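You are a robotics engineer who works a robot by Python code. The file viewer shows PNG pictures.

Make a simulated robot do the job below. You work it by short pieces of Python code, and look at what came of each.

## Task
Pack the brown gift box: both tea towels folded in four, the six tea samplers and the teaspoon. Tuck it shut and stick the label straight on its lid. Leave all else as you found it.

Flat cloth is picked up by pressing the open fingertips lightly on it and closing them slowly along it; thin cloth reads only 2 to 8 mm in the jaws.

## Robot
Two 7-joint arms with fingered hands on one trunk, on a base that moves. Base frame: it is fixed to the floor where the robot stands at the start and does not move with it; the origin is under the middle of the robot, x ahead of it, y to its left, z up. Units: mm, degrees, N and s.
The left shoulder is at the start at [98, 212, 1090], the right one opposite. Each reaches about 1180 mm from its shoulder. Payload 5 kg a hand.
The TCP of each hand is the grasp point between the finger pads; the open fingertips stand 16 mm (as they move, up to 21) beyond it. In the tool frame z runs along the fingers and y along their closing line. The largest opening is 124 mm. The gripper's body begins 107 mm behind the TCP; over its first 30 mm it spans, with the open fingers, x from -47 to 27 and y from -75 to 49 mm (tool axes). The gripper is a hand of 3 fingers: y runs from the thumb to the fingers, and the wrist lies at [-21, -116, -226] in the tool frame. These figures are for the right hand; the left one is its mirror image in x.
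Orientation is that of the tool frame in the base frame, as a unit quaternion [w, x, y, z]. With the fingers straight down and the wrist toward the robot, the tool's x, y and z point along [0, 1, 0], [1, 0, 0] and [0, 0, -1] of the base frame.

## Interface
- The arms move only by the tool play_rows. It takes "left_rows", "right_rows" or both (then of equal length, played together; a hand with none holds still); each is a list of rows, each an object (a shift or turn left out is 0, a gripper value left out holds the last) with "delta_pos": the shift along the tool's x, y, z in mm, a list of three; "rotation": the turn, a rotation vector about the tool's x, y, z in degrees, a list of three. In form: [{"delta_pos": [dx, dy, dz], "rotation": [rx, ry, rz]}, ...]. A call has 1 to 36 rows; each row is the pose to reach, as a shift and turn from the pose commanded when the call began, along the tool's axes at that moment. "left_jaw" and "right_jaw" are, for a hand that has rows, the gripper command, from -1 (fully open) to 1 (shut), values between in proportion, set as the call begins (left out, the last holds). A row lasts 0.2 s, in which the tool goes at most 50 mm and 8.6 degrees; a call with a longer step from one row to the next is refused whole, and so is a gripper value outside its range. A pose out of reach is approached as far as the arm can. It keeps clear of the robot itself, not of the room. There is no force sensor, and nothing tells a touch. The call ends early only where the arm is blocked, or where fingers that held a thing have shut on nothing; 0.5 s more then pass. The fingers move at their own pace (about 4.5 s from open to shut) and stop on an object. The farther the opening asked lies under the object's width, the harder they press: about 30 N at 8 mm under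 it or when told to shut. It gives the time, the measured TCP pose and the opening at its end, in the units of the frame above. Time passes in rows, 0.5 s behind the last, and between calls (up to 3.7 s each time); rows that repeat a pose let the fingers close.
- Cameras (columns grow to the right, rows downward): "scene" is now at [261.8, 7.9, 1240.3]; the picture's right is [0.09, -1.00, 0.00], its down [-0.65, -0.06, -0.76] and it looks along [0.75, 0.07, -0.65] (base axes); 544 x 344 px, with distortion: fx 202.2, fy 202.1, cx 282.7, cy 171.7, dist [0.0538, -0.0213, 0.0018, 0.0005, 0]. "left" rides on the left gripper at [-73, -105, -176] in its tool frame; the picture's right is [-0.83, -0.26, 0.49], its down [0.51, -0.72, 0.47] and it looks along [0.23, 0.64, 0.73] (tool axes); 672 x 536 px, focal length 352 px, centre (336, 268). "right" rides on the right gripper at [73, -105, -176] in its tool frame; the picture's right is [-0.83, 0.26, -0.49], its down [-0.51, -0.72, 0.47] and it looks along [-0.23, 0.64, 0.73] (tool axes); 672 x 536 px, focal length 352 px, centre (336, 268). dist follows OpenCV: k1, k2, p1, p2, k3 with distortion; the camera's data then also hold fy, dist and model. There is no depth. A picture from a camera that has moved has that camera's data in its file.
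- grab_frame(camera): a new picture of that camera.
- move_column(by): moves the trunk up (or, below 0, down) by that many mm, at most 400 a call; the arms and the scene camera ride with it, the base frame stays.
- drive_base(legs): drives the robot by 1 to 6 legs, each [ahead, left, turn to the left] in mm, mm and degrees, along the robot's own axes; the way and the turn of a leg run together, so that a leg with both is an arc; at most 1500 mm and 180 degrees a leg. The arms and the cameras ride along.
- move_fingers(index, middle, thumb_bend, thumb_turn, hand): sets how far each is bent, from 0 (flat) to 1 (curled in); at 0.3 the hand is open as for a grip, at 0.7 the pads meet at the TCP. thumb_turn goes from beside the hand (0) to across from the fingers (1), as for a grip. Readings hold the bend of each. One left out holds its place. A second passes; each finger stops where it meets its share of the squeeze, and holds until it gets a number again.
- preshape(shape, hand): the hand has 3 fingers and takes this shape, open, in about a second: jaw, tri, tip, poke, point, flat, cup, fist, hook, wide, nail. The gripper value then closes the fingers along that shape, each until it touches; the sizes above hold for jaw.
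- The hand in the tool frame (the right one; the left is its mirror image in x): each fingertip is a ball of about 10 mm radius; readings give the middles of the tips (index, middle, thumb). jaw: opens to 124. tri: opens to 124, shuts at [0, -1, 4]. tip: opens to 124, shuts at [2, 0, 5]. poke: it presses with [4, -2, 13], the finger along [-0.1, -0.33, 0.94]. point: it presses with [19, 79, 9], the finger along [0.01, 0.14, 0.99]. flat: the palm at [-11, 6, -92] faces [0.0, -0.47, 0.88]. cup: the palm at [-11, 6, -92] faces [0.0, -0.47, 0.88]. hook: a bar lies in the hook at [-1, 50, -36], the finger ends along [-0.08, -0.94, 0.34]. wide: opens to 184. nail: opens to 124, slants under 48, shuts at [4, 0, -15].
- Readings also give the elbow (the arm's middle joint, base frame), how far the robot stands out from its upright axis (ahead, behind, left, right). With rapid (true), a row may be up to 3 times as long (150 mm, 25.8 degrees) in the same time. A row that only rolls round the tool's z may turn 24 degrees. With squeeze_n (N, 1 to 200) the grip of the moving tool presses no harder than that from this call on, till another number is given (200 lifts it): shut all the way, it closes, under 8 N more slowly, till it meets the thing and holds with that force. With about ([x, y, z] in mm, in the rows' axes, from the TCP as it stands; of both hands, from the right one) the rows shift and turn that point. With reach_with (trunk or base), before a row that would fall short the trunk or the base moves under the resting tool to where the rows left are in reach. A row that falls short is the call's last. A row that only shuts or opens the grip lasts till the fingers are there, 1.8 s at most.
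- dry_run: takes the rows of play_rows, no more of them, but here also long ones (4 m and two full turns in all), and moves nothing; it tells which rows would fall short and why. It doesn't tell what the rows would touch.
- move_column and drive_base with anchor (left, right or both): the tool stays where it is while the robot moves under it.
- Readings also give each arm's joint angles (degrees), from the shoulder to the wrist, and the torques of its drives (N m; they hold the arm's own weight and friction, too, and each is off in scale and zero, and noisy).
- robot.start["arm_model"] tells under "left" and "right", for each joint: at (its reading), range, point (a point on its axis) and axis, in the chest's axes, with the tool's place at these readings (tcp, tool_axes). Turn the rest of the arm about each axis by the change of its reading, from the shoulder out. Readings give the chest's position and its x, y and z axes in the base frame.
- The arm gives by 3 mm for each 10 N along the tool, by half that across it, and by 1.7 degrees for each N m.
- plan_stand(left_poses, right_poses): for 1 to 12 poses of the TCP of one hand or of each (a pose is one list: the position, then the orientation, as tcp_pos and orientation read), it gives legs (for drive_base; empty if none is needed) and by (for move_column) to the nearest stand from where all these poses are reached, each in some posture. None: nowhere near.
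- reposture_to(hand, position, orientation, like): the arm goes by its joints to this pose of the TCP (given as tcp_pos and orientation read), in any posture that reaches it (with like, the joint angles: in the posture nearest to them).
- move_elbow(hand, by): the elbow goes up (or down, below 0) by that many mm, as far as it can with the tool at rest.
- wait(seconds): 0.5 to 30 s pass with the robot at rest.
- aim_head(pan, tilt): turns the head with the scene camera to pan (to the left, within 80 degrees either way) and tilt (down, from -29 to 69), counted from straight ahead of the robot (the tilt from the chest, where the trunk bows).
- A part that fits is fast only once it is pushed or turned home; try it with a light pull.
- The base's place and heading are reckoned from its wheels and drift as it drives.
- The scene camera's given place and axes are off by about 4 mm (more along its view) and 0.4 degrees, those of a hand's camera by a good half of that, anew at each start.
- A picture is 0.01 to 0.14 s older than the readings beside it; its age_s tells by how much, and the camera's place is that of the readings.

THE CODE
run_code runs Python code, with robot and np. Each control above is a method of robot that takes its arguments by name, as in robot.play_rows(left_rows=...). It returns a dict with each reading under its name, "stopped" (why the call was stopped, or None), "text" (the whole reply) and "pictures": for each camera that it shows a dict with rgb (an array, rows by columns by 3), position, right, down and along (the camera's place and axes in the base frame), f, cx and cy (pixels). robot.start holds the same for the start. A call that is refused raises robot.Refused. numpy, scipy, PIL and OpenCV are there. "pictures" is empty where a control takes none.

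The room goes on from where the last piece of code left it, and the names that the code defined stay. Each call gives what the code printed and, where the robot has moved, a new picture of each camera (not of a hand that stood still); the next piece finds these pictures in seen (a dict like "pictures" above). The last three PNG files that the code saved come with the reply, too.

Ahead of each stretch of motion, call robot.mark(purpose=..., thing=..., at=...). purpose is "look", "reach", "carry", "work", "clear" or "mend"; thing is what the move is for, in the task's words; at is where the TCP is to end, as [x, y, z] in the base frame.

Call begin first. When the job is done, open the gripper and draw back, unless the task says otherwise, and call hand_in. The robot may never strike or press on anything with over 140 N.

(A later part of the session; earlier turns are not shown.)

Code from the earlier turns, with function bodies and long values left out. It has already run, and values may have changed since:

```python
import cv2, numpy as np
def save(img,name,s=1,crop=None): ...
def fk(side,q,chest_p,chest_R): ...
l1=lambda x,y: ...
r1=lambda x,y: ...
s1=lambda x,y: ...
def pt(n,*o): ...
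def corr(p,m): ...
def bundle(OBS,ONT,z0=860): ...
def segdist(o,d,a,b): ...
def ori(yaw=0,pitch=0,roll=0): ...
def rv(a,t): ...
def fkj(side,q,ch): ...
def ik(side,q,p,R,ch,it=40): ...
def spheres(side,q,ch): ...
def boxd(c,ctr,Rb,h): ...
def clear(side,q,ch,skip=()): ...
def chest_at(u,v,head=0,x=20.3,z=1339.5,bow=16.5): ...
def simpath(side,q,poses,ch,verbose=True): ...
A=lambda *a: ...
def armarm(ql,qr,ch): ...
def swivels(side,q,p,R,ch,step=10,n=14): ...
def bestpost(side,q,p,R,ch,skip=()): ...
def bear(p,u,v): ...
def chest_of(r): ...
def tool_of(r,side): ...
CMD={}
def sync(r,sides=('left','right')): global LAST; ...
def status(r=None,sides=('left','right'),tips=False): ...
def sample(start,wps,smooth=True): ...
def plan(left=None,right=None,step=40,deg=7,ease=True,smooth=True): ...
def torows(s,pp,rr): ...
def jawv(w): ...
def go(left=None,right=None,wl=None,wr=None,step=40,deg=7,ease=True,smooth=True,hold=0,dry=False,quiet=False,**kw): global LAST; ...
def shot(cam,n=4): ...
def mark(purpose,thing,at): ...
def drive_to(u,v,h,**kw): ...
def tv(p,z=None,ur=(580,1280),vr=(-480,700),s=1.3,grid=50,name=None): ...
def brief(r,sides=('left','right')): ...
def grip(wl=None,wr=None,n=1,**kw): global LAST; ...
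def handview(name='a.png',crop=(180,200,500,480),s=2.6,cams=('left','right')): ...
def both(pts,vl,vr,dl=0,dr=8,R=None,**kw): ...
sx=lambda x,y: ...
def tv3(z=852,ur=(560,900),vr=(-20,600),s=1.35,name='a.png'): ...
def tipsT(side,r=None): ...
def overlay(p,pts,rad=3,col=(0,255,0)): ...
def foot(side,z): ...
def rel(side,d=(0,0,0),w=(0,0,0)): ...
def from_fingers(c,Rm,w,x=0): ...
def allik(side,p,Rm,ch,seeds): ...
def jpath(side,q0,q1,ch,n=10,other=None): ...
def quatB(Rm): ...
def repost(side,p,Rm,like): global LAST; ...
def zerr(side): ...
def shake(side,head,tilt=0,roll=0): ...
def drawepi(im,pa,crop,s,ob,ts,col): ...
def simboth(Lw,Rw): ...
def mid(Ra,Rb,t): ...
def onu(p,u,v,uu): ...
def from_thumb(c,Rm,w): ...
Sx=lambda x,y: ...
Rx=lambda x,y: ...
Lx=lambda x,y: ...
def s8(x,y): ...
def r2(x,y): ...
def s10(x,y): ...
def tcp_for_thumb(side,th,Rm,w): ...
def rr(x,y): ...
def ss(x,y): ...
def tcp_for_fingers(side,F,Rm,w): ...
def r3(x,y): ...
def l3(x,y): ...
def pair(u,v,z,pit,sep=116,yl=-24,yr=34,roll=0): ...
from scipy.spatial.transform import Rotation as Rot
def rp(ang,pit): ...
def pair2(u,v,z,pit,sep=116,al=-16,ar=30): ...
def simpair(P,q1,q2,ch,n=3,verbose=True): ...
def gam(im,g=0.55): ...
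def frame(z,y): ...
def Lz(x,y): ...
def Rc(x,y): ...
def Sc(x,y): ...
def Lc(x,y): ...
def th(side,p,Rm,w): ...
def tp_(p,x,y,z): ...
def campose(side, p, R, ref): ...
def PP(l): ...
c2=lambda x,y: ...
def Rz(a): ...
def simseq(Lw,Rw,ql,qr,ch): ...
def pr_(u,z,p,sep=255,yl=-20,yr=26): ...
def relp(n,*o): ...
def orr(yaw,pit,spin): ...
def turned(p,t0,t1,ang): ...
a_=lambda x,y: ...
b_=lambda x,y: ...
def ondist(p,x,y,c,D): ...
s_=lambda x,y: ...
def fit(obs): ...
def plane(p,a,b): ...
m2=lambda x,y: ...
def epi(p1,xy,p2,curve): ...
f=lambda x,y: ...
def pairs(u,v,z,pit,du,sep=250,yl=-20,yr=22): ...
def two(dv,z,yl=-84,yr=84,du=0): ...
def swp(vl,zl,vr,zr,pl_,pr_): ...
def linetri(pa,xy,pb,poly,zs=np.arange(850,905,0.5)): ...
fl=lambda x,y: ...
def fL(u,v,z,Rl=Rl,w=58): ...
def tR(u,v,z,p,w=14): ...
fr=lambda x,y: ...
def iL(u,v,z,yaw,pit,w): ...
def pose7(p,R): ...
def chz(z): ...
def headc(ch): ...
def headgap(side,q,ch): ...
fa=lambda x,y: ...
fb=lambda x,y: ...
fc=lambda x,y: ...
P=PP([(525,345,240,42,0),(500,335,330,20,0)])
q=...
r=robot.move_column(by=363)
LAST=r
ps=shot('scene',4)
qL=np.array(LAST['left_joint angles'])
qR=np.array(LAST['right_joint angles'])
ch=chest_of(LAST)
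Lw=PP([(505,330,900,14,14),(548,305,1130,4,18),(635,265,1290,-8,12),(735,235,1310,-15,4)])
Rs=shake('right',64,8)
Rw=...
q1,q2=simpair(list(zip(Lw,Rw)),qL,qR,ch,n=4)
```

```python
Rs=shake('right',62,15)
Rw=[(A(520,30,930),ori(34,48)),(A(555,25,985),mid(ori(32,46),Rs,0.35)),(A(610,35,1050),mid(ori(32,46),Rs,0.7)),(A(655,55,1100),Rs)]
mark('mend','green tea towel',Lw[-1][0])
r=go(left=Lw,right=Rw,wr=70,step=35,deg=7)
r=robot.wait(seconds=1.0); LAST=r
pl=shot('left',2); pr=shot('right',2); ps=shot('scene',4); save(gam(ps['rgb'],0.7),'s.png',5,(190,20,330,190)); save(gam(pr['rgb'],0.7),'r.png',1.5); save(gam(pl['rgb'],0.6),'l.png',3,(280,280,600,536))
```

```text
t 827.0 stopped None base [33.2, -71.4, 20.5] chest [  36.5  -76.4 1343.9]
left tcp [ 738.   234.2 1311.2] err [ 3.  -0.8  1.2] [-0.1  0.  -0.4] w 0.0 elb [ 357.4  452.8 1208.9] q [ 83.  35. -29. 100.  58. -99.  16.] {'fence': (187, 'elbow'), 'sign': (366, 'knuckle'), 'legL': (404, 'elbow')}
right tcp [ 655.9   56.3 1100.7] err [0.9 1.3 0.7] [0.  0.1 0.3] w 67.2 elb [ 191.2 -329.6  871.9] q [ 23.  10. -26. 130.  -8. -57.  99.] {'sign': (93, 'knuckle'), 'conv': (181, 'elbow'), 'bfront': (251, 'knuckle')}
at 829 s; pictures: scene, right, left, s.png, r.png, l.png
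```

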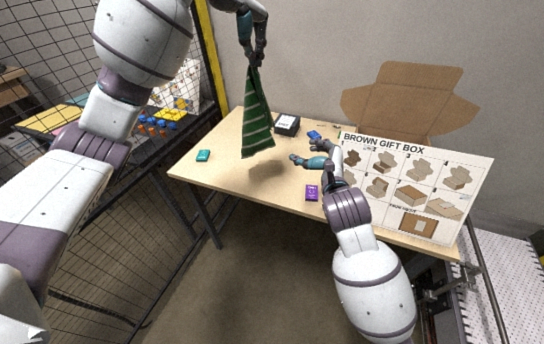

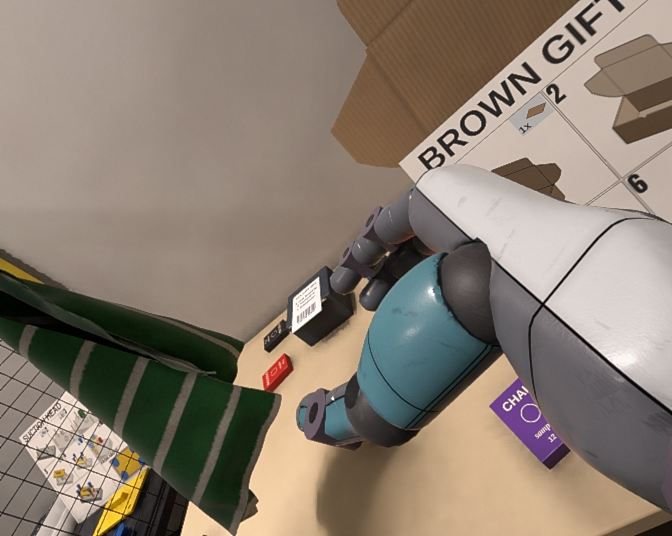

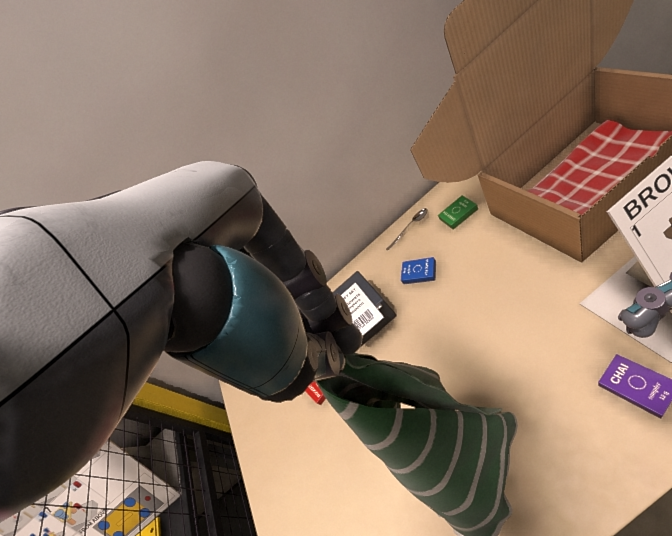

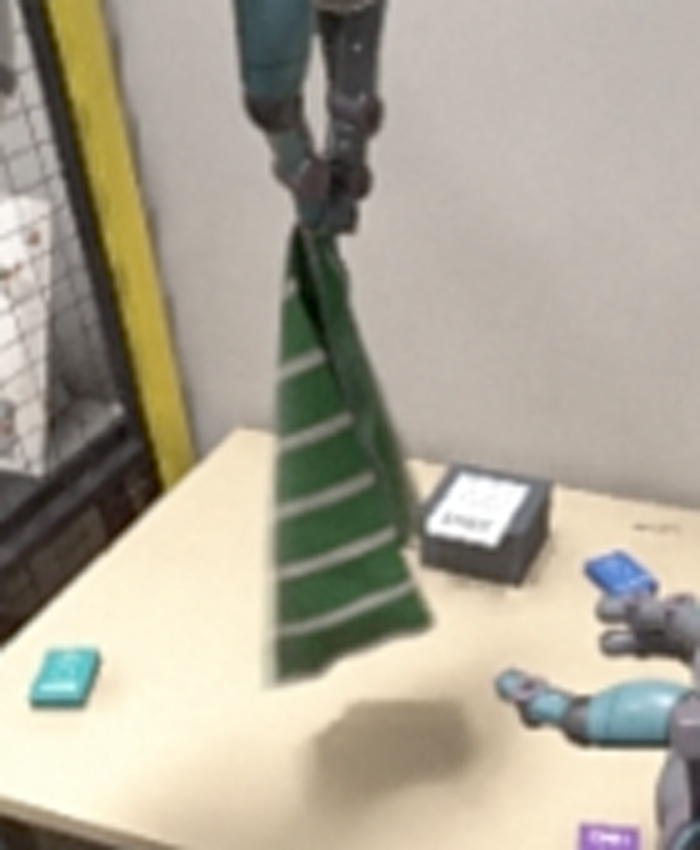

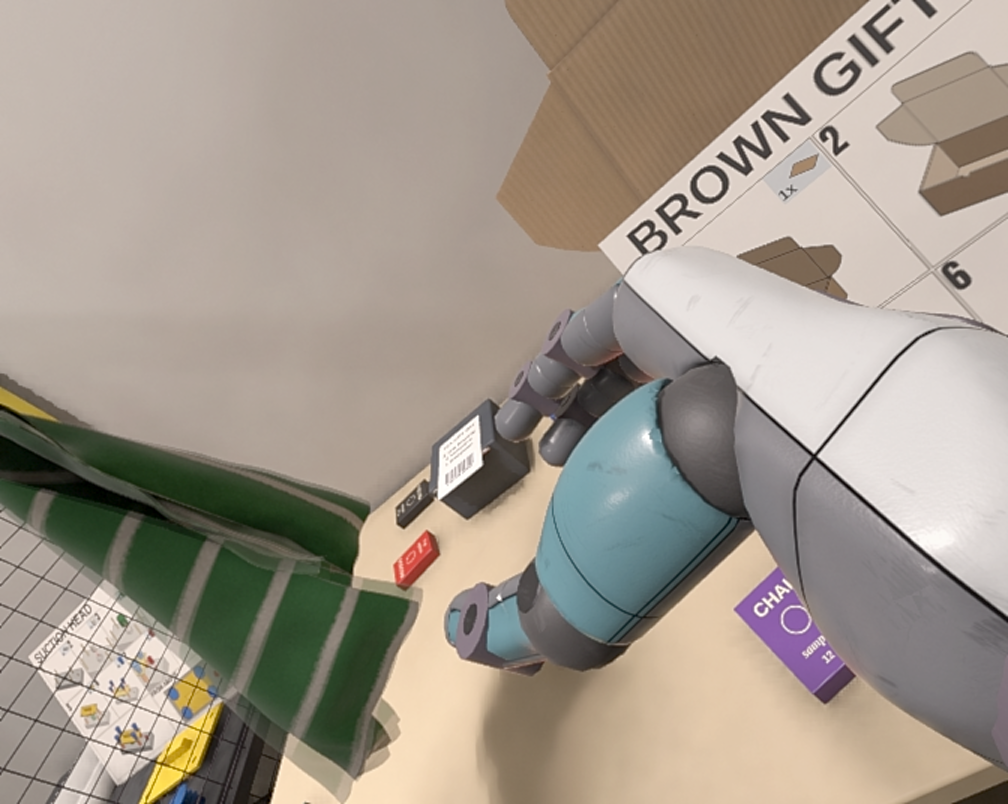

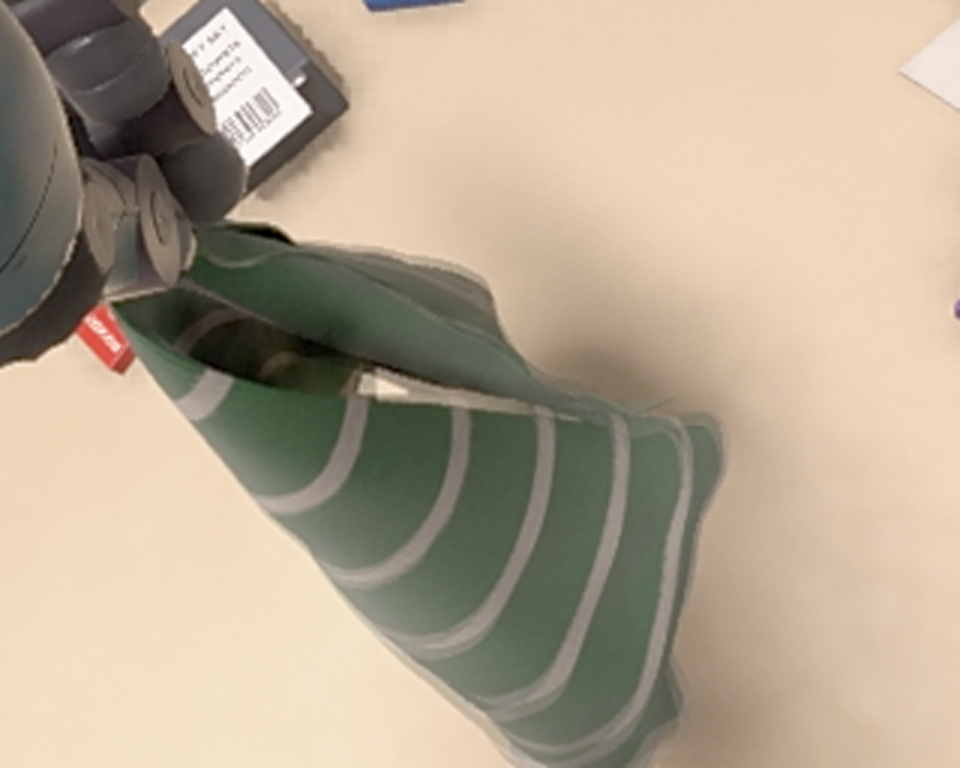

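```python
def settle(n=4):
    prev=None
    for i in range(n):
        p=shot('right',1); 
        if prev is not None: print(np.abs(p['rgb'].astype(int)-prev).mean().round(2),end=' ')
        prev=p['rgb'].astype(int)
r=robot.wait(seconds=4); LAST=r
pl=shot('left',1); pr=shot('right',1); ps=shot('scene',2)
save(gam(ps['rgb'],0.6),'s.png',9,(225,50,295,170)); save(gam(pr['rgb'],0.5),'r.png',3.4,(0,230,310,536)); save(gam(pl['rgb'],0.5),'l.png',4.5,(300,320,540,536))
```

```text
at 837 s; pictures: scene, s.png, r.png, l.png
```

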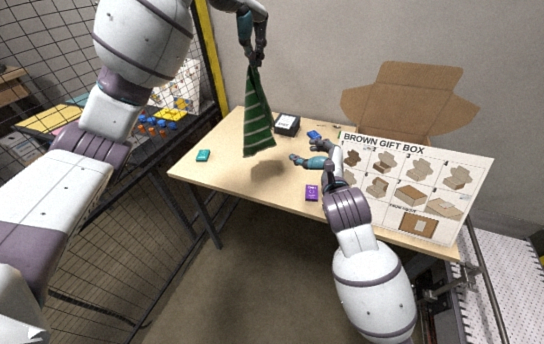

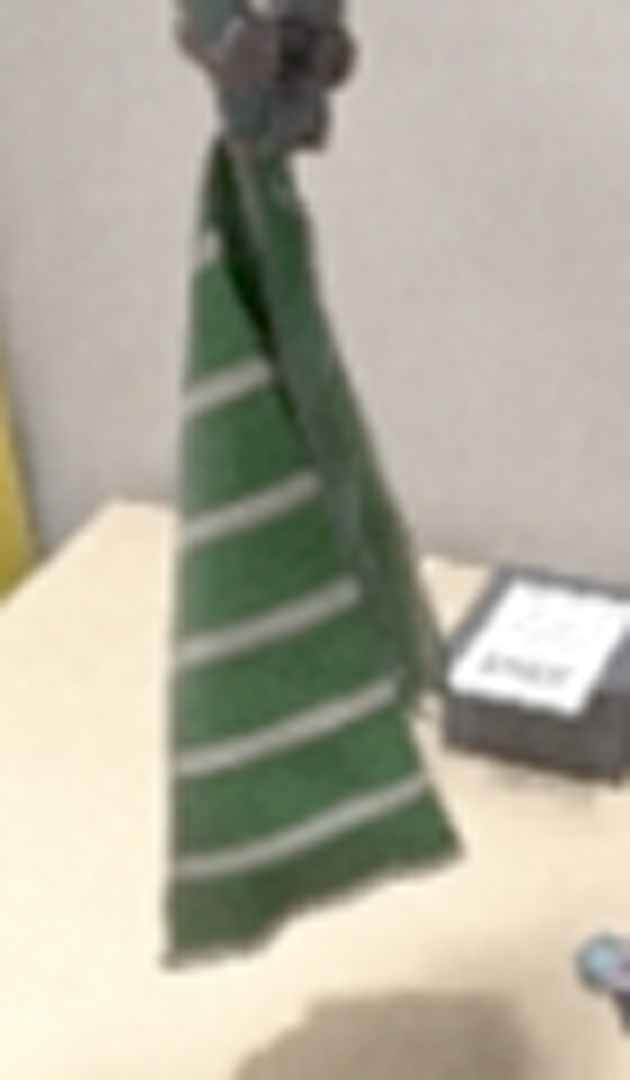

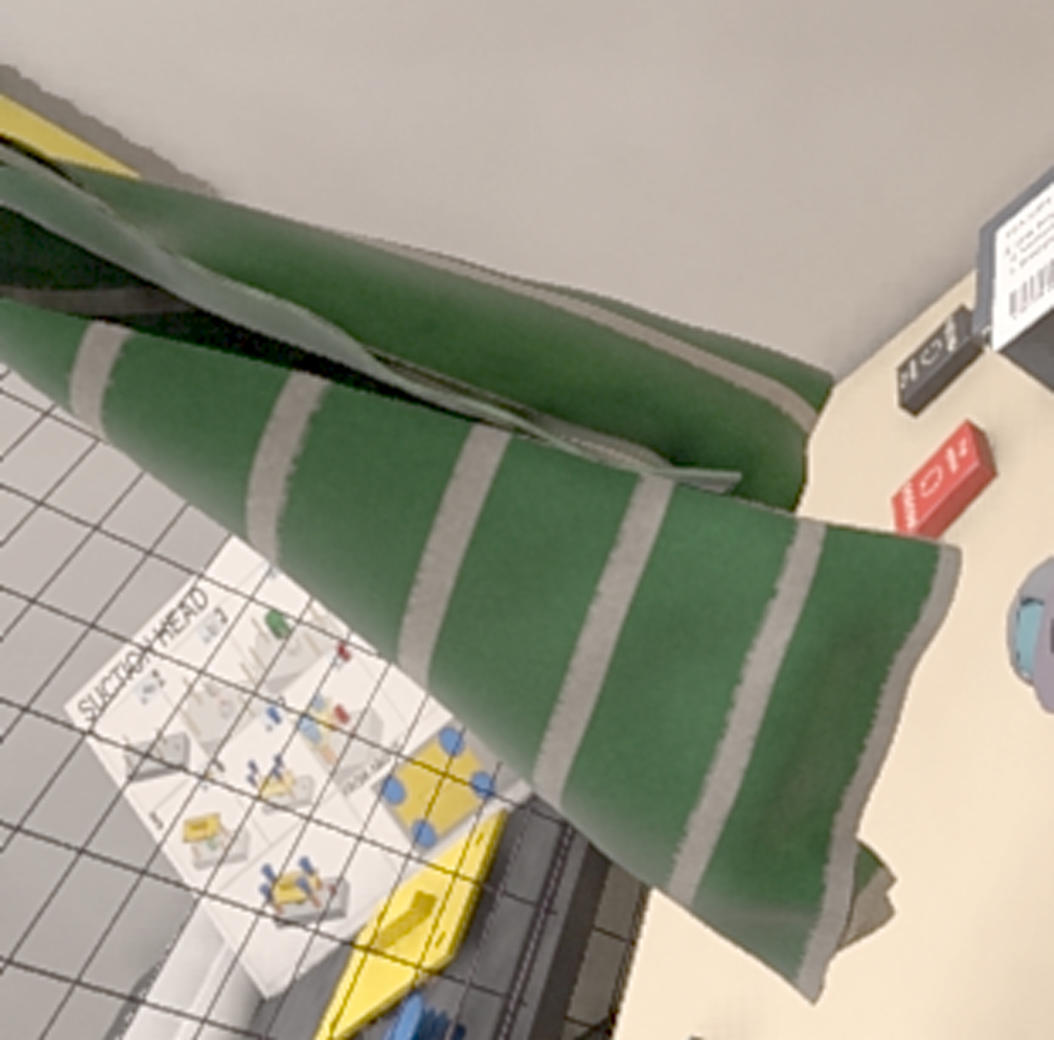

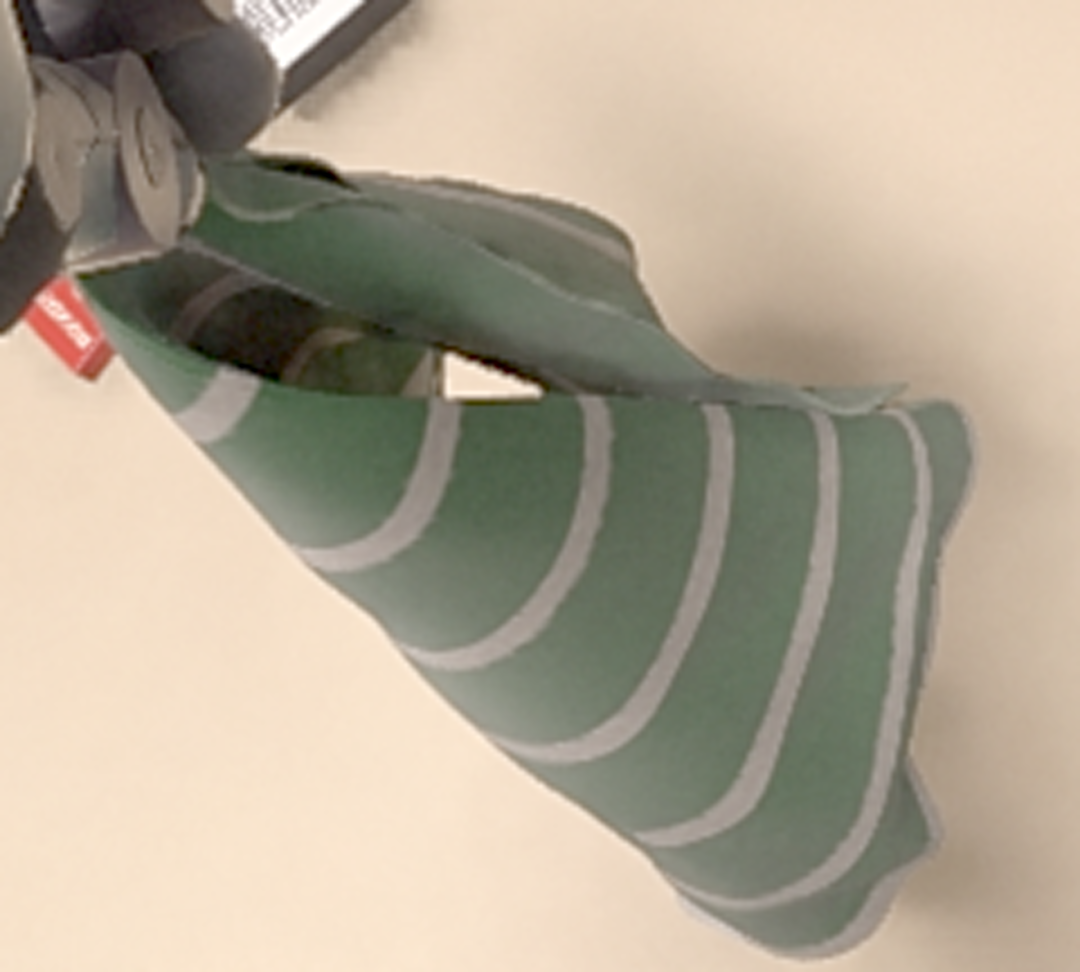

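```python
fr=lambda x,y:((x+.5)/3.4-.5,230+(y+.5)/3.4-.5); fl=lambda x,y:(300+(x+.5)/4.5-.5,320+(y+.5)/4.5-.5); fs=lambda x,y:(225+(x+.5)/9-.5,50+(y+.5)/9-.5)
c1=pt('corner1',(pr,*fr(741,474)),(pl,*fl(907,383)))
c2=pt('corner2',(pr,*fr(833,376)),(pl,*fl(632,248)))
pt('foldwhite',(pr,*fr(958,550)),(pl,*fl(962,410)),(ps,*fs(462,855)))
for k,(a,b) in enumerate([((110,328),(447,403)),((312,378),(595,398)),((492,430),(716,404)),((655,480),(822,412)),((810,522),(900,412))]): pt('fold s%d'%(k+3),(pr,*fr(*a)),(pl,*fl(*b)))
print(CMD['left'][0],[np.linalg.norm(c-CMD['left'][0]).round() for c in (c1,c2)])
e1=[fl(*p) for p in [(210,190),(260,222),(330,203),(400,205),(480,245),(570,298),(640,318),(700,365),(760,382),(907,383)]]
for p in [(60,170),(160,248),(300,305),(370,355),(480,395),(600,440),(670,468)]: print('edge1',linetri(pr,fr(*p),pl,e1,zs=np.arange(1040,1300,1.)))
e2=[fl(*p) for p in [(260,152),(350,175),(450,178),(560,200),(632,248)]]
for p in [(400,247),(600,292),(720,335)]: print('edge2',linetri(pr,fr(*p),pl,e2,zs=np.arange(1040,1300,1.)))
```

```text
corner1 [ 712.8  177.9 1111.8] [0.4, 0.4]
corner2 [ 788.9  200.3 1078.5] [4.1, 4.1]
foldwhite [ 719.9  170.2 1048.4] [1.8, 1.1, 1.5]
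fold s3 [ 716.2  236.7 1237.3] [0.5, 0.5]
fold s4 [ 716.9  221.9 1199.6] [0.4, 0.4]
fold s5 [ 716.4  208.5 1162. ] [0.3, 0.3]
fold s6 [ 714.9  195.  1125.1] [0.2, 0.2]
fold s7 [ 716.3  182.5 1086.9] [0.1, 0.1]
[ 735.  235. 1310.] [np.float64(207.0), np.float64(240.0)]
edge1 (np.float64(3.34), array([ 734.4,  222.4, 1266. ]))
edge1 (np.float64(4.83), array([ 716.6,  209.2, 1240. ]))
edge1 (np.float64(1.7), array([ 721.1,  208.5, 1212. ]))
edge1 (np.float64(1.74), array([ 717.9,  207.9, 1194. ]))
edge1 (np.float64(0.42), array([ 721.8,  206. , 1169. ]))
edge1 (np.float64(0.02), array([ 725.3,  202.8, 1139. ]))
edge1 (np.float64(1.19), array([ 726.7,  200.5, 1120. ]))
edge2 (np.float64(0.05), array([ 768.9,  223.1, 1202. ]))
edge2 (np.float64(0.32), array([ 831.1,  251.5, 1142. ]))
edge2 (np.float64(0.16), array([ 798.6,  213.7, 1113. ]))
at 837 s; pictures: none, as the robot has not moved
```

```python
Rs=shake('right',82,19); tg=A(718,187,1066)
Rw=[(A(690,100,1096),shake('right',75,18)),(tg-Rs[:,2]*42,Rs)]
qR=np.array(LAST['right_joint angles']); ch=chest_of(LAST); q=simpath('right',qR,Rw+[(tg,Rs)],ch); print(armarm(LAST['left_joint angles'],q,ch))
mark('reach','green tea towel',tg)
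r=go(right=Rw,wr=40,step=25,deg=6)
pl=shot('left',1); pr=shot('right',1)
save(gam(pr['rgb'],0.5),'r.png',3,(100,200,420,536)); save(gam(pl['rgb'],0.5),'l.png',3.5,(380,300,672,536)); print(tipsT('right'))
```

```text
right [ 690.  100. 1096.] err 0 q [ 33.  15. -29. 122.   9. -53.  94.] elb [ 276. -363.  904.] {'sign': (67, 'knuckle'), 'conv': (165, 'elbow'), 'table': (180, 'fore')}
right [ 712.5  147.7 1079.7] err 0 q [ 39.  16. -33. 113.  17. -48.  89.] elb [ 319. -356.  924.] {'sign': (79, 'palm'), 'table': (152, 'fore'), 'conv': (181, 'elbow')}
right [ 718.  187. 1066.] err 0 q [ 40.  11. -35. 109.  14. -47.  89.] elb [ 321. -321.  920.] {'sign': (105, 'palm'), 'table': (142, 'fore'), 'conv': (210, 'elbow')}
(238, 'thumb', 'cam')
t 838.9 stopped None base [33.2, -71.4, 20.5] chest [  36.3  -76.6 1344. ]
right tcp [ 712.4  148.4 1080.1] err [-0.1  0.7  0.4] [0.2 0.1 0.1] w 38.4 elb [ 324.1 -363.   928.1] q [ 40.  17. -34. 113.  17. -48.  91.] {'sign': (79, 'palm'), 'conv': (178, 'elbow'), 'bfront': (222, 'knuckle')}
[[ 741.9  151.5 1086.3]
 [ 741.9  143.8 1063.9]
 [ 683.   156.1 1079.9]]
at 839 s; pictures: scene, right, r.png, l.png
```

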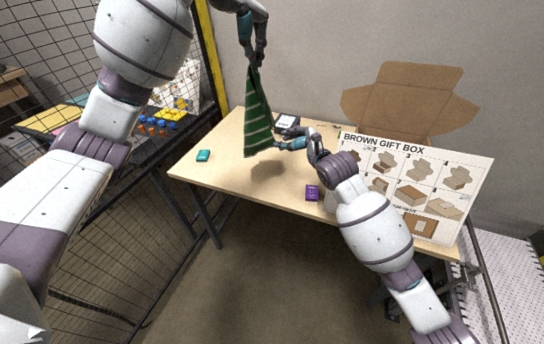

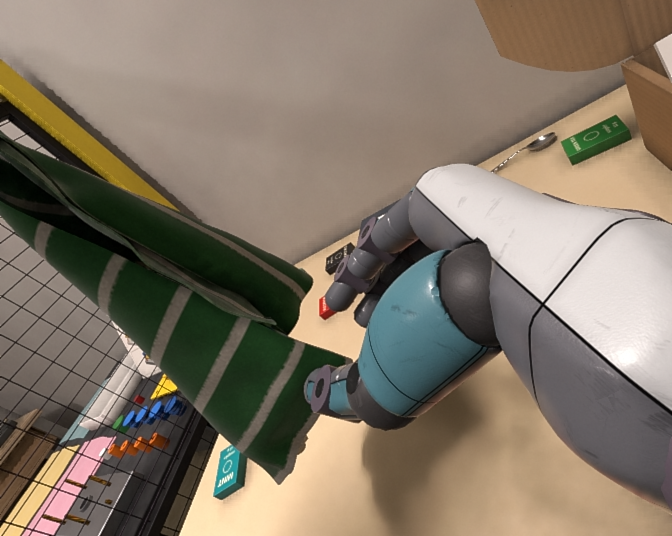

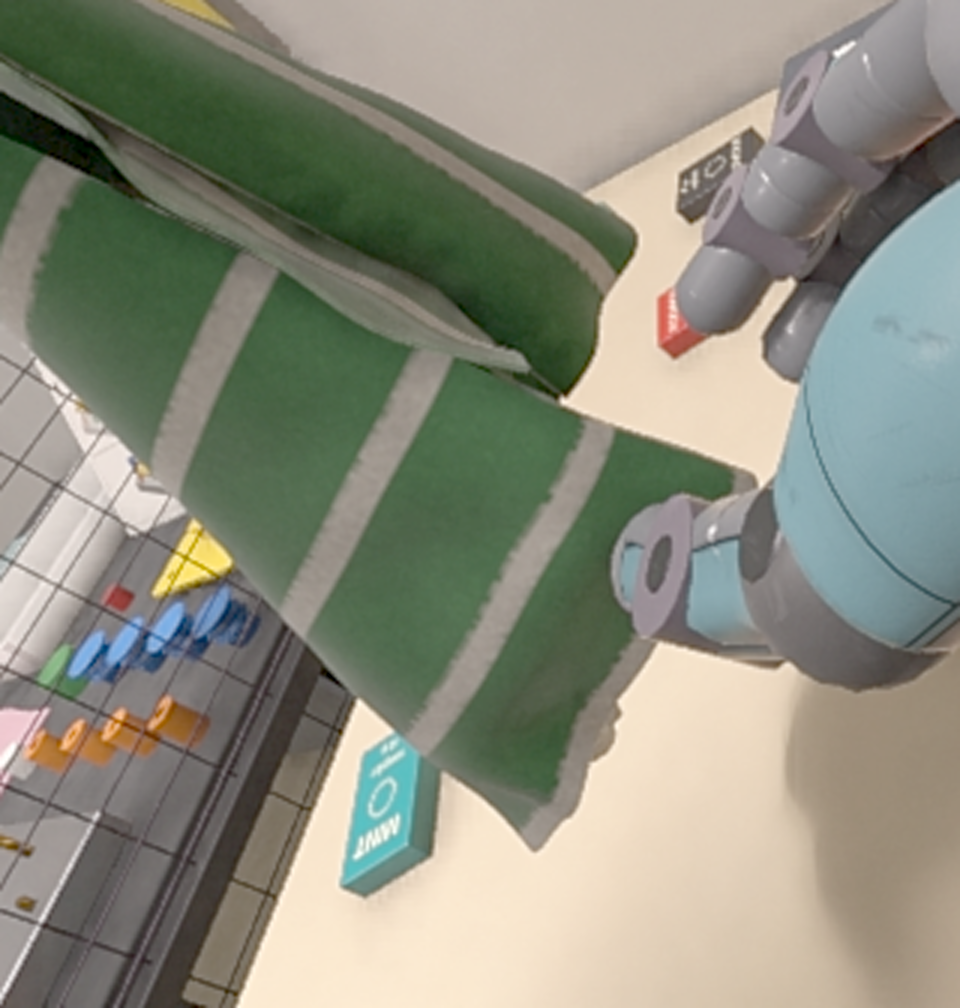

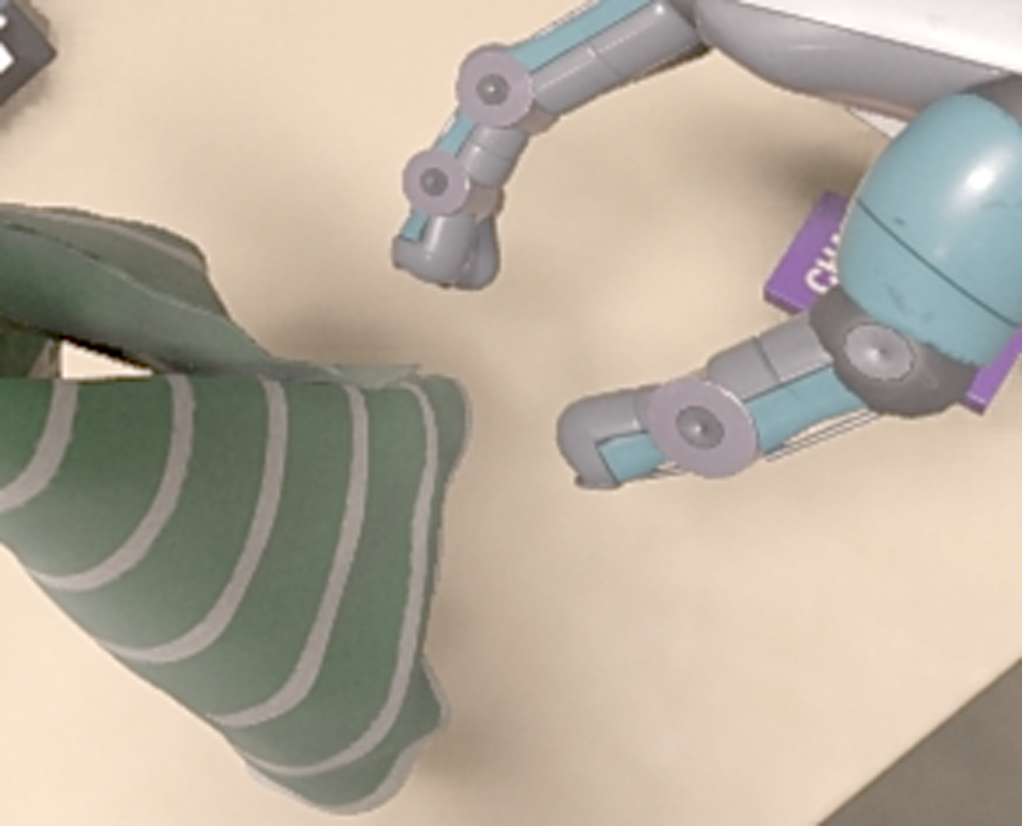

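```python
fr=lambda x,y:(100+(x+.5)/3-.5,200+(y+.5)/3-.5); fl=lambda x,y:(380+(x+.5)/3.5-.5,300+(y+.5)/3.5-.5)
a=pt('s7',(pr,*fr(598,422)),(pl,*fl(405,383))); b=pt('corner',(pr,*fr(752,474)),(pl,*fl(458,383)))
e2=(a-b)/np.linalg.norm(a-b); tg=b+e2*19+Rs[:,2]*(13-4); print(tg)
r=go(right=[(tg,Rs)],step=10)
r=grip(None,0,7) if False else go(right=[(tg,Rs)],wr=0,hold=6)
pl=shot('left',1); pr=shot('right',1)
save(gam(pr['rgb'],0.5),'r.png',3,(100,200,420,536)); save(gam(pl['rgb'],0.5),'l.png',3.5,(380,300,672,536)); print(r['right_fingertips'])
```

```text
s7 [ 721.   183.5 1083.9] [0.4, 0.4]
corner [ 724.2  169.8 1045.7] [2.2, 2.2]
[ 723.9  184.6 1060.6]
t 841.0 stopped None base [33.2, -71.4, 20.5] chest [  36.1  -76.6 1344.1]
right tcp [ 724.5  185.6 1061. ] err [0.7 1.  0.4] [0.2 0.1 0.1] w 38.4 elb [ 326.2 -327.7  924.1] q [ 41.  12. -36. 108.  14. -45.  90.] {'sign': (100, 'palm'), 'conv': (206, 'elbow'), 'bfront': (233, 'knuckle')}
t 844.5 stopped None base [33.2, -71.4, 20.5] chest [  36.3  -76.6 1344.1]
right tcp [ 724.8  185.6 1061. ] err [0.9 1.  0.4] [0.2 0.1 0.1] w 0.0 elb [ 326.2 -327.7  924.1] q [ 41.  12. -36. 108.  14. -45.  90.] {'sign': (100, 'palm'), 'conv': (206, 'elbow'), 'bfront': (233, 'knuckle')}
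[[7.7, 8.9, 7.1], [-17.3, 1.2, 2.5], [-0.5, -7.5, 4.9]]
at 845 s; pictures: scene, right, r.png, l.png
```

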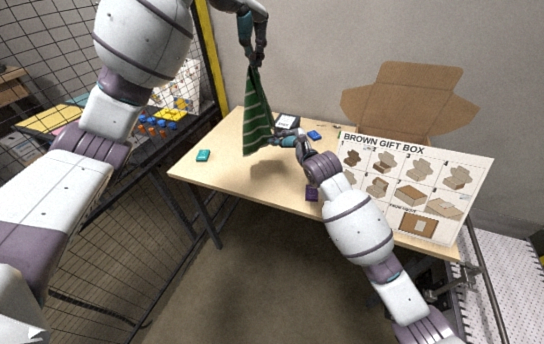

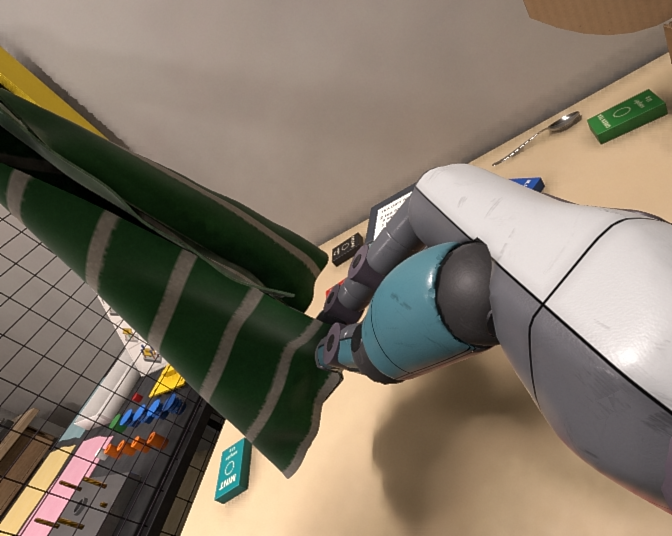

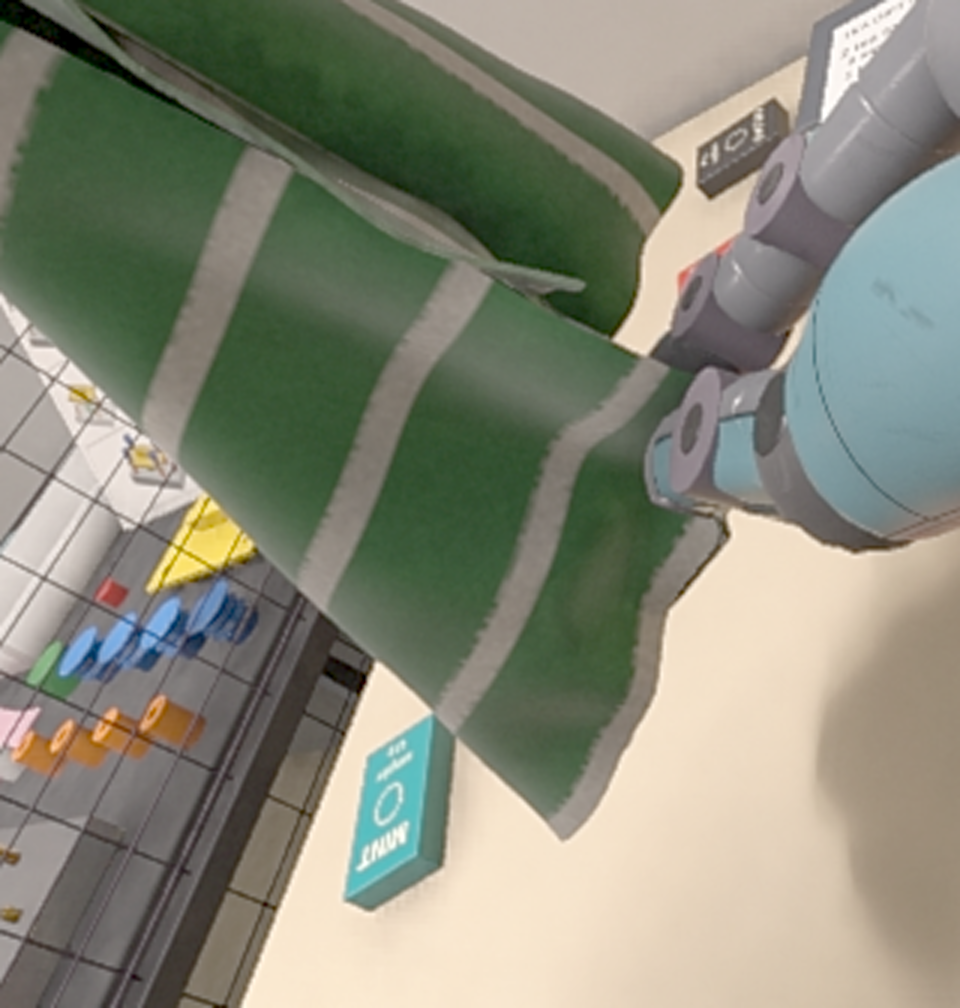

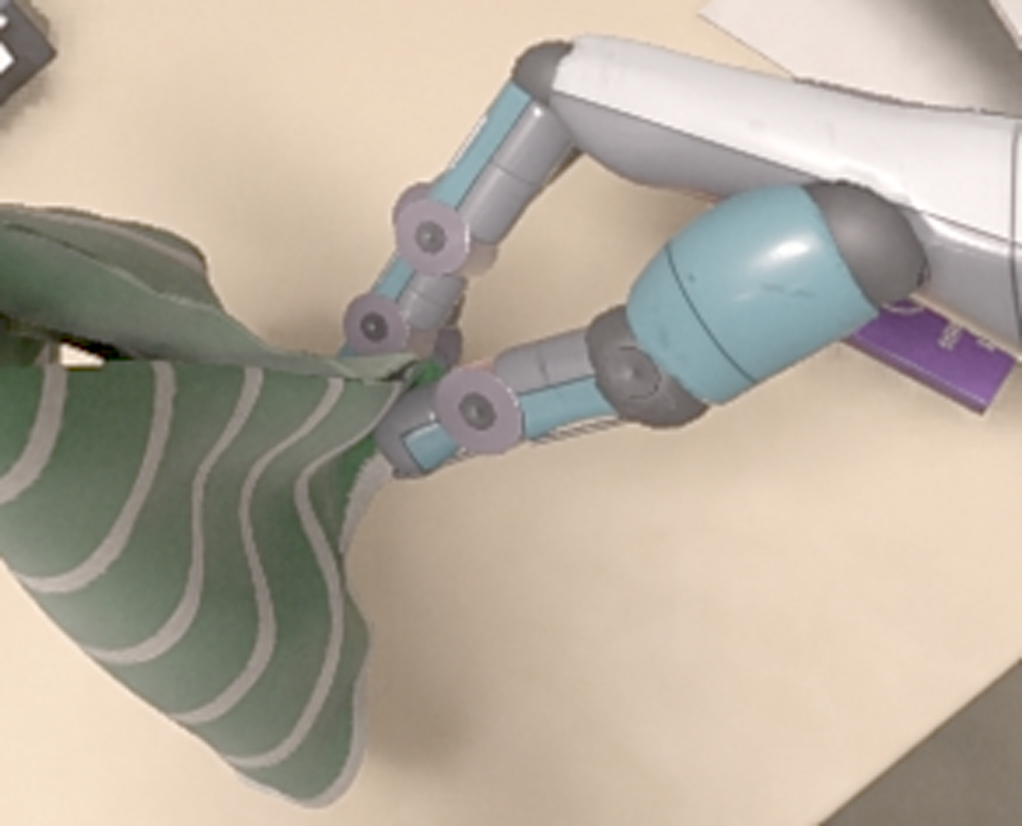

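```python
L0,RL0=CMD['left']; R0,RR0=CMD['right']
Le,RLe=A(690,368,1175),ori(55,0); Re,RRe=A(690,114,1175),ori(25,12)
Lw=[];Rw=[]
for t,dd in ((1/3,248),(2/3,250),(1,252)):
    l_=L0+(Le-L0)*t; r_=R0+(Re-R0)*t
    m_=(l_+r_)/2+A(0,0,12*np.sin(np.pi*t)); d=(l_-r_)/np.linalg.norm(l_-r_)
    Lw.append((m_+d*dd/2,mid(RL0,RLe,t))); Rw.append((m_-d*dd/2,mid(RR0,RRe,t)))
def tilt_u(R,a): return Rot.from_euler('y',-a,degrees=True).as_matrix()@R   # a>0: fingers forward (+u)
def pe(u,z,a,yl=60,yr=25,vc=241,sep=254): return (A(u,vc+sep/2,z),tilt_u(ori(yl,0),a*0.7)),(A(u,vc-sep/2,z),tilt_u(ori(yr,0),a))
C=[pe(625,1130,18),pe(585,1085,18),pe(595,1025,12),pe(690,1000,0),pe(780,960,-14),pe(850,905,-25)]
qL=np.array(LAST['left_joint angles']); qR=np.array(LAST['right_joint angles']); ch=chest_of(LAST)
q1,q2=simpair(list(zip(Lw,Rw))+C,qL,qR,ch,n=4); print(np.round(fkj('right',q2,ch)[2][3]),np.round(fkj('left',q1,ch)[2][3]))
```

```text
[ 716.  220. 1192.] err 0 gap 210 L [  81   39  -30  105   48 -105   34] R [ 53  21 -42 114  22 -62  79] {}
[ 703.  231. 1189.] err 0 gap 151 L [  76   42  -31  107   37 -111   51] R [ 67  25 -49 116  29 -79  66] {}
[ 690.  241. 1175.] err 0 gap 97 L [  81   49  -49  107   39 -113   79] R [ 80  22 -57 114  32 -93  53] {}
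[ 625.  241. 1130.] err 0 gap 88 L [  69   58  -46  123   33 -107   95] R [  78   21  -66  124   20 -100   57] {}
[ 585.  241. 1085.] err 0 gap 88 L [  63   63  -47  129   32 -104  100] R [  74   21  -70  127   15 -101   61] {'fence': (65, 'lelbow')}
[ 595.  241. 1025.] err 0 gap 85 L [  61   60  -50  124   29 -102   99] R [ 71  23 -70 123  17 -96  61] {'fence': (68, 'lelbow')}
[ 690.  241. 1000.] err 0 gap 78 L [  68   48  -54  105   30 -104   89] R [ 73  22 -64 106  33 -86  52] {}
[780. 241. 960.] err 0 gap 72 L [  76   36  -58   80   31 -102   78] R [ 76  17 -60  82  47 -81  39] {'sign': (45, 'rfore')}
[850. 241. 905.] err 0 gap 69 L [ 81  23 -62  52  30 -94  68] R [ 79   8 -59  52  57 -77  23] {'sign': (-39, 'rfore')}
[ 526. -248. 1144.] [ 409.  357. 1165.]
at 845 s; pictures: none, as the robot has not moved
```

```python
Le,RLe=A(690,385,1160),tilt_u(ori(48,0),14); Re,RRe=A(690,132,1160),tilt_u(ori(22,0),18)
Lw=[];Rw=[]
for t,dd in ((1/3,248),(2/3,250),(1,252)):
    l_=L0+(Le-L0)*t; r_=R0+(Re-R0)*t
    m_=(l_+r_)/2+A(0,0,16*np.sin(np.pi*t)); d=(l_-r_)/np.linalg.norm(l_-r_)
    Lw.append((m_+d*dd/2,mid(RL0,RLe,t))); Rw.append((m_-d*dd/2,mid(RR0,RRe,t)))
q1,q2=simpair(list(zip(Lw,Rw)),qL,qR,ch,n=4); print(np.round(fkj('right',q2,ch)[2][3]))
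def pe(u,z,a,yl=52,yr=22,vc=258,sep=254): return (A(u,vc+sep/2,z),tilt_u(ori(yl,0),a*0.7)),(A(u,vc-sep/2,z),tilt_u(ori(yr,0),a))
C=[pe(625,1120,20),pe(585,1080,20),pe(595,1025,14),pe(690,1000,0),pe(780,960,-14),pe(845,905,-25)]
c=swivels('right',q2,*Rw[-1],ch,step=12,n=8)
for x in c: print(np.round(x).astype(int),np.round(fkj('right',x,ch)[2][3]))
qh=max(c,key=lambda x:-abs(fkj('right',x,ch)[2][3][2]-1330))
cm=dict(CMD); CMD['left'],CMD['right']=Lw[-1],Rw[-1]
q1,q2=simpair(C,q1,qh,ch,n=4); CMD.update(cm); print(clear('right',q2,ch))
```

```text
[ 716.  226. 1191.] err 0 gap 204 L [ 77  41 -27 107  48 -99  32] R [ 53  20 -43 114  17 -65  79] {}
[ 703.  242. 1182.] err 0 gap 135 L [ 68  45 -25 112  37 -99  49] R [ 67  22 -50 117  20 -83  66] {}
[ 690.  258. 1160.] err 0 gap 86 L [  59   45  -26  115   23 -103   67] R [ 79  18 -61 114  20 -98  53] {}
[ 527. -328. 1147.]
[ 79  18 -61 114  20 -98  53] [ 527. -328. 1147.]
[ 85  20 -67 114  24 -95  59] [ 541. -346. 1189.]
[ 91  22 -74 114  28 -93  65] [ 551. -359. 1234.]
[ 97  24 -80 114  32 -89  70] [ 558. -368. 1279.]
[104  24 -87 114  36 -86  76] [ 560. -372. 1326.]
[111  24 -94 114  39 -82  81] [ 559. -372. 1373.]
[ 117   23 -102  114   41  -78   86] [ 555. -366. 1420.]
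[ 123   22 -108  114   44  -73   91] [ 546. -356. 1467.]
[ 130   19 -115  114   46  -68   96] [ 533. -341. 1512.]
[  74   14  -55  114   15 -100   47] [ 509. -305. 1108.]
[  69   10  -49  114   10 -101   40] [ 488. -279. 1072.]
[  64    6  -44  114    5 -102   33] [ 464. -248. 1041.]
[  60    1  -39  114   -1 -102   26] [ 437. -215. 1015.]
[  56   -4  -34  114   -6 -102   19] [ 408. -178.  995.]
[  53   -9  -30  114  -11 -101   12] [ 376. -139.  982.]
[ 49 -15 -26 114 -17 -99   5] [344. -98. 976.]
[ 47 -21 -22 114 -22 -97  -2] [310. -56. 978.]
[ 625.  258. 1120.] err 0 gap 86 L [  50   49  -22  124   22 -105   74] R [101  23 -91 122  29 -92  83] {}
[ 585.  258. 1080.] err 0 gap 87 L [  41   53  -19  129   22 -102   78] R [ 98  22 -94 126  25 -96  87] {}
[ 595.  258. 1025.] err 0 gap 86 L [  40   51  -23  125   20 -100   77] R [ 95  23 -95 122  26 -90  86] {}
[ 690.  258. 1000.] err 0 gap 79 L [  54   41  -32  105   19 -103   68] R [ 95  24 -91 104  44 -75  73] {}
[780. 258. 960.] err 0 gap 75 L [  65   31  -38   82   18 -101   60] R [ 93  20 -88  80  63 -67  54] {'sign': (60, 'rfore')}
[845. 258. 905.] err 0 gap 72 L [ 73  22 -43  56  17 -94  54] R [ 90  10 -85  52  77 -66  33] {'sign': (-18, 'rfore')}
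{'sign': (-18, 'fore'), 'table': (89, 'knuckle'), 'disp': (102, 'knuckle')}
at 845 s; pictures: none, as the robot has not moved
```

```python
def pe(u,z,a,yl=52,yr=12,vc=268,sep=254): return (A(u,vc+sep/2,z),tilt_u(ori(yl,0),a*0.7)),(A(u,vc-sep/2,z),tilt_u(ori(yr,0),a))
C=[pe(625,1120,20,vc=263,yr=18),pe(585,1080,20),pe(595,1025,14),pe(690,1000,0),pe(775,960,-12),pe(828,905,-18)]
for zt in (1420,1500):
    qh=max(c,key=lambda x:-abs(fkj('right',x,ch)[2][3][2]-zt))
    cm=dict(CMD); CMD['left'],CMD['right']=Lw[-1],Rw[-1]
    q1b=simpath('left',qL,Lw,ch,verbose=False)
    q1,q2=simpair(C,q1b,qh,ch,n=4); CMD.update(cm); print(clear('right',q2,ch),np.round(fkj('right',q2,ch)[2][3]))
```

```text
[ 625.  263. 1120.] err 0 gap 80 L [  49   50  -22  124   23 -104   74] R [ 114   20 -104  121   35  -88   98] {}
[ 585.  268. 1080.] err 0 gap 68 L [  40   54  -18  129   22 -101   77] R [ 110   16 -105  123   33  -97  107] {}
[ 595.  268. 1025.] err 0 gap 64 L [ 39  52 -22 124  20 -99  77] R [ 106   17 -107  119   33  -91  106] {}
[ 690.  268. 1000.] err 0 gap 58 L [  54   42  -31  105   20 -102   67] R [ 105   20 -103  103   48  -74   90] {}
[775. 268. 960.] err 0 gap 54 L [  64   33  -37   83   18 -100   60] R [ 102   17 -101   82   64  -65   71] {}
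[828. 268. 905.] err 0 gap 52 L [ 69  26 -41  65  17 -93  57] R [ 97  11 -99  63  73 -62  57] {'sign': (17, 'rfore')}
{'sign': (17, 'fore'), 'table': (96, 'knuckle'), 'disp': (125, 'knuckle')} [ 562. -266. 1259.]
[ 625.  263. 1120.] err 0 gap 80 L [  49   50  -22  124   23 -104   74] R [ 127   15 -116  121   41  -80  109] {}
[ 585.  268. 1080.] err 0 gap 68 L [  40   54  -18  129   22 -101   77] R [ 123   11 -117  123   40  -89  119] {}
[ 595.  268. 1025.] err 0 gap 64 L [ 39  52 -22 124  20 -99  77] R [ 119   12 -118  119   40  -83  117] {}
[ 690.  268. 1000.] err 0 gap 58 L [  54   42  -31  105   20 -102   67] R [ 116   16 -117  103   54  -65   99] {}
[775. 268. 960.] err 0 gap 54 L [  64   33  -37   83   18 -100   60] R [ 111   14 -115   82   73  -56   75] {}
[828. 268. 905.] err 0 gap 52 L [ 69  26 -41  65  17 -93  57] R [ 104    9 -113   63   84  -54   58] {'sign': (32, 'rfore')}
{'sign': (32, 'fore'), 'table': (96, 'knuckle'), 'disp': (125, 'knuckle')} [ 567. -251. 1308.]
at 845 s; pictures: none, as the robot has not moved
```

```python
Le,RLe=A(690,400,1160),tilt_u(ori(48,0),14); Re,RRe=A(690,148,1160),tilt_u(ori(20,0),18)
Lw=[];Rw=[]
for t,dd in ((1/3,248),(2/3,250),(1,252)):
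    l_=L0+(Le-L0)*t; r_=R0+(Re-R0)*t
    m_=(l_+r_)/2+A(0,0,16*np.sin(np.pi*t)); d=(l_-r_)/np.linalg.norm(l_-r_)
    Lw.append((m_+d*dd/2,mid(RL0,RLe,t))); Rw.append((m_-d*dd/2,mid(RR0,RRe,t)))
mark('work','green tea towel',A(690,274,1160))
r=go(left=Lw,right=Rw,step=22,deg=6)
pl=shot('left',1); pr=shot('right',1); ps=shot('scene',1)
save(gam(ps['rgb'],0.6),'s.png',6,(180,60,320,190)); save(gam(pr['rgb'],0.6),'r.png',2,(0,150,420,536)); save(gam(pl['rgb'],0.6),'l.png',2,(200,200,672,536))
```

```text
t 848.7 stopped None base [33.2, -71.5, 20.5] chest [  36.4  -76.8 1344.1]
left tcp [ 693.   398.2 1160.9] err [ 3.  -1.8  0.9] [ 0.2  0.3 -0.4] w 0.0 elb [ 226.1  505.1 1111. ] q [  59.   46.  -25.  114.   24. -102.   66.] {'fence': (135, 'elbow'), 'sign': (384, 'cam'), 'legL': (416, 'elbow')}
right tcp [ 691.1  148.2 1160.5] err [1.1 0.2 0.5] [ 0.  -0.1  0.2] w 0.0 elb [ 527.2 -308.2 1146. ] q [ 79.  15. -61. 112.  18. -99.  54.] {'sign': (149, 'elbow'), 'bfront': (301, 'elbow'), 'bright': (309, 'elbow')}
at 849 s; pictures: scene, right, left, s.png, r.png, l.png
```

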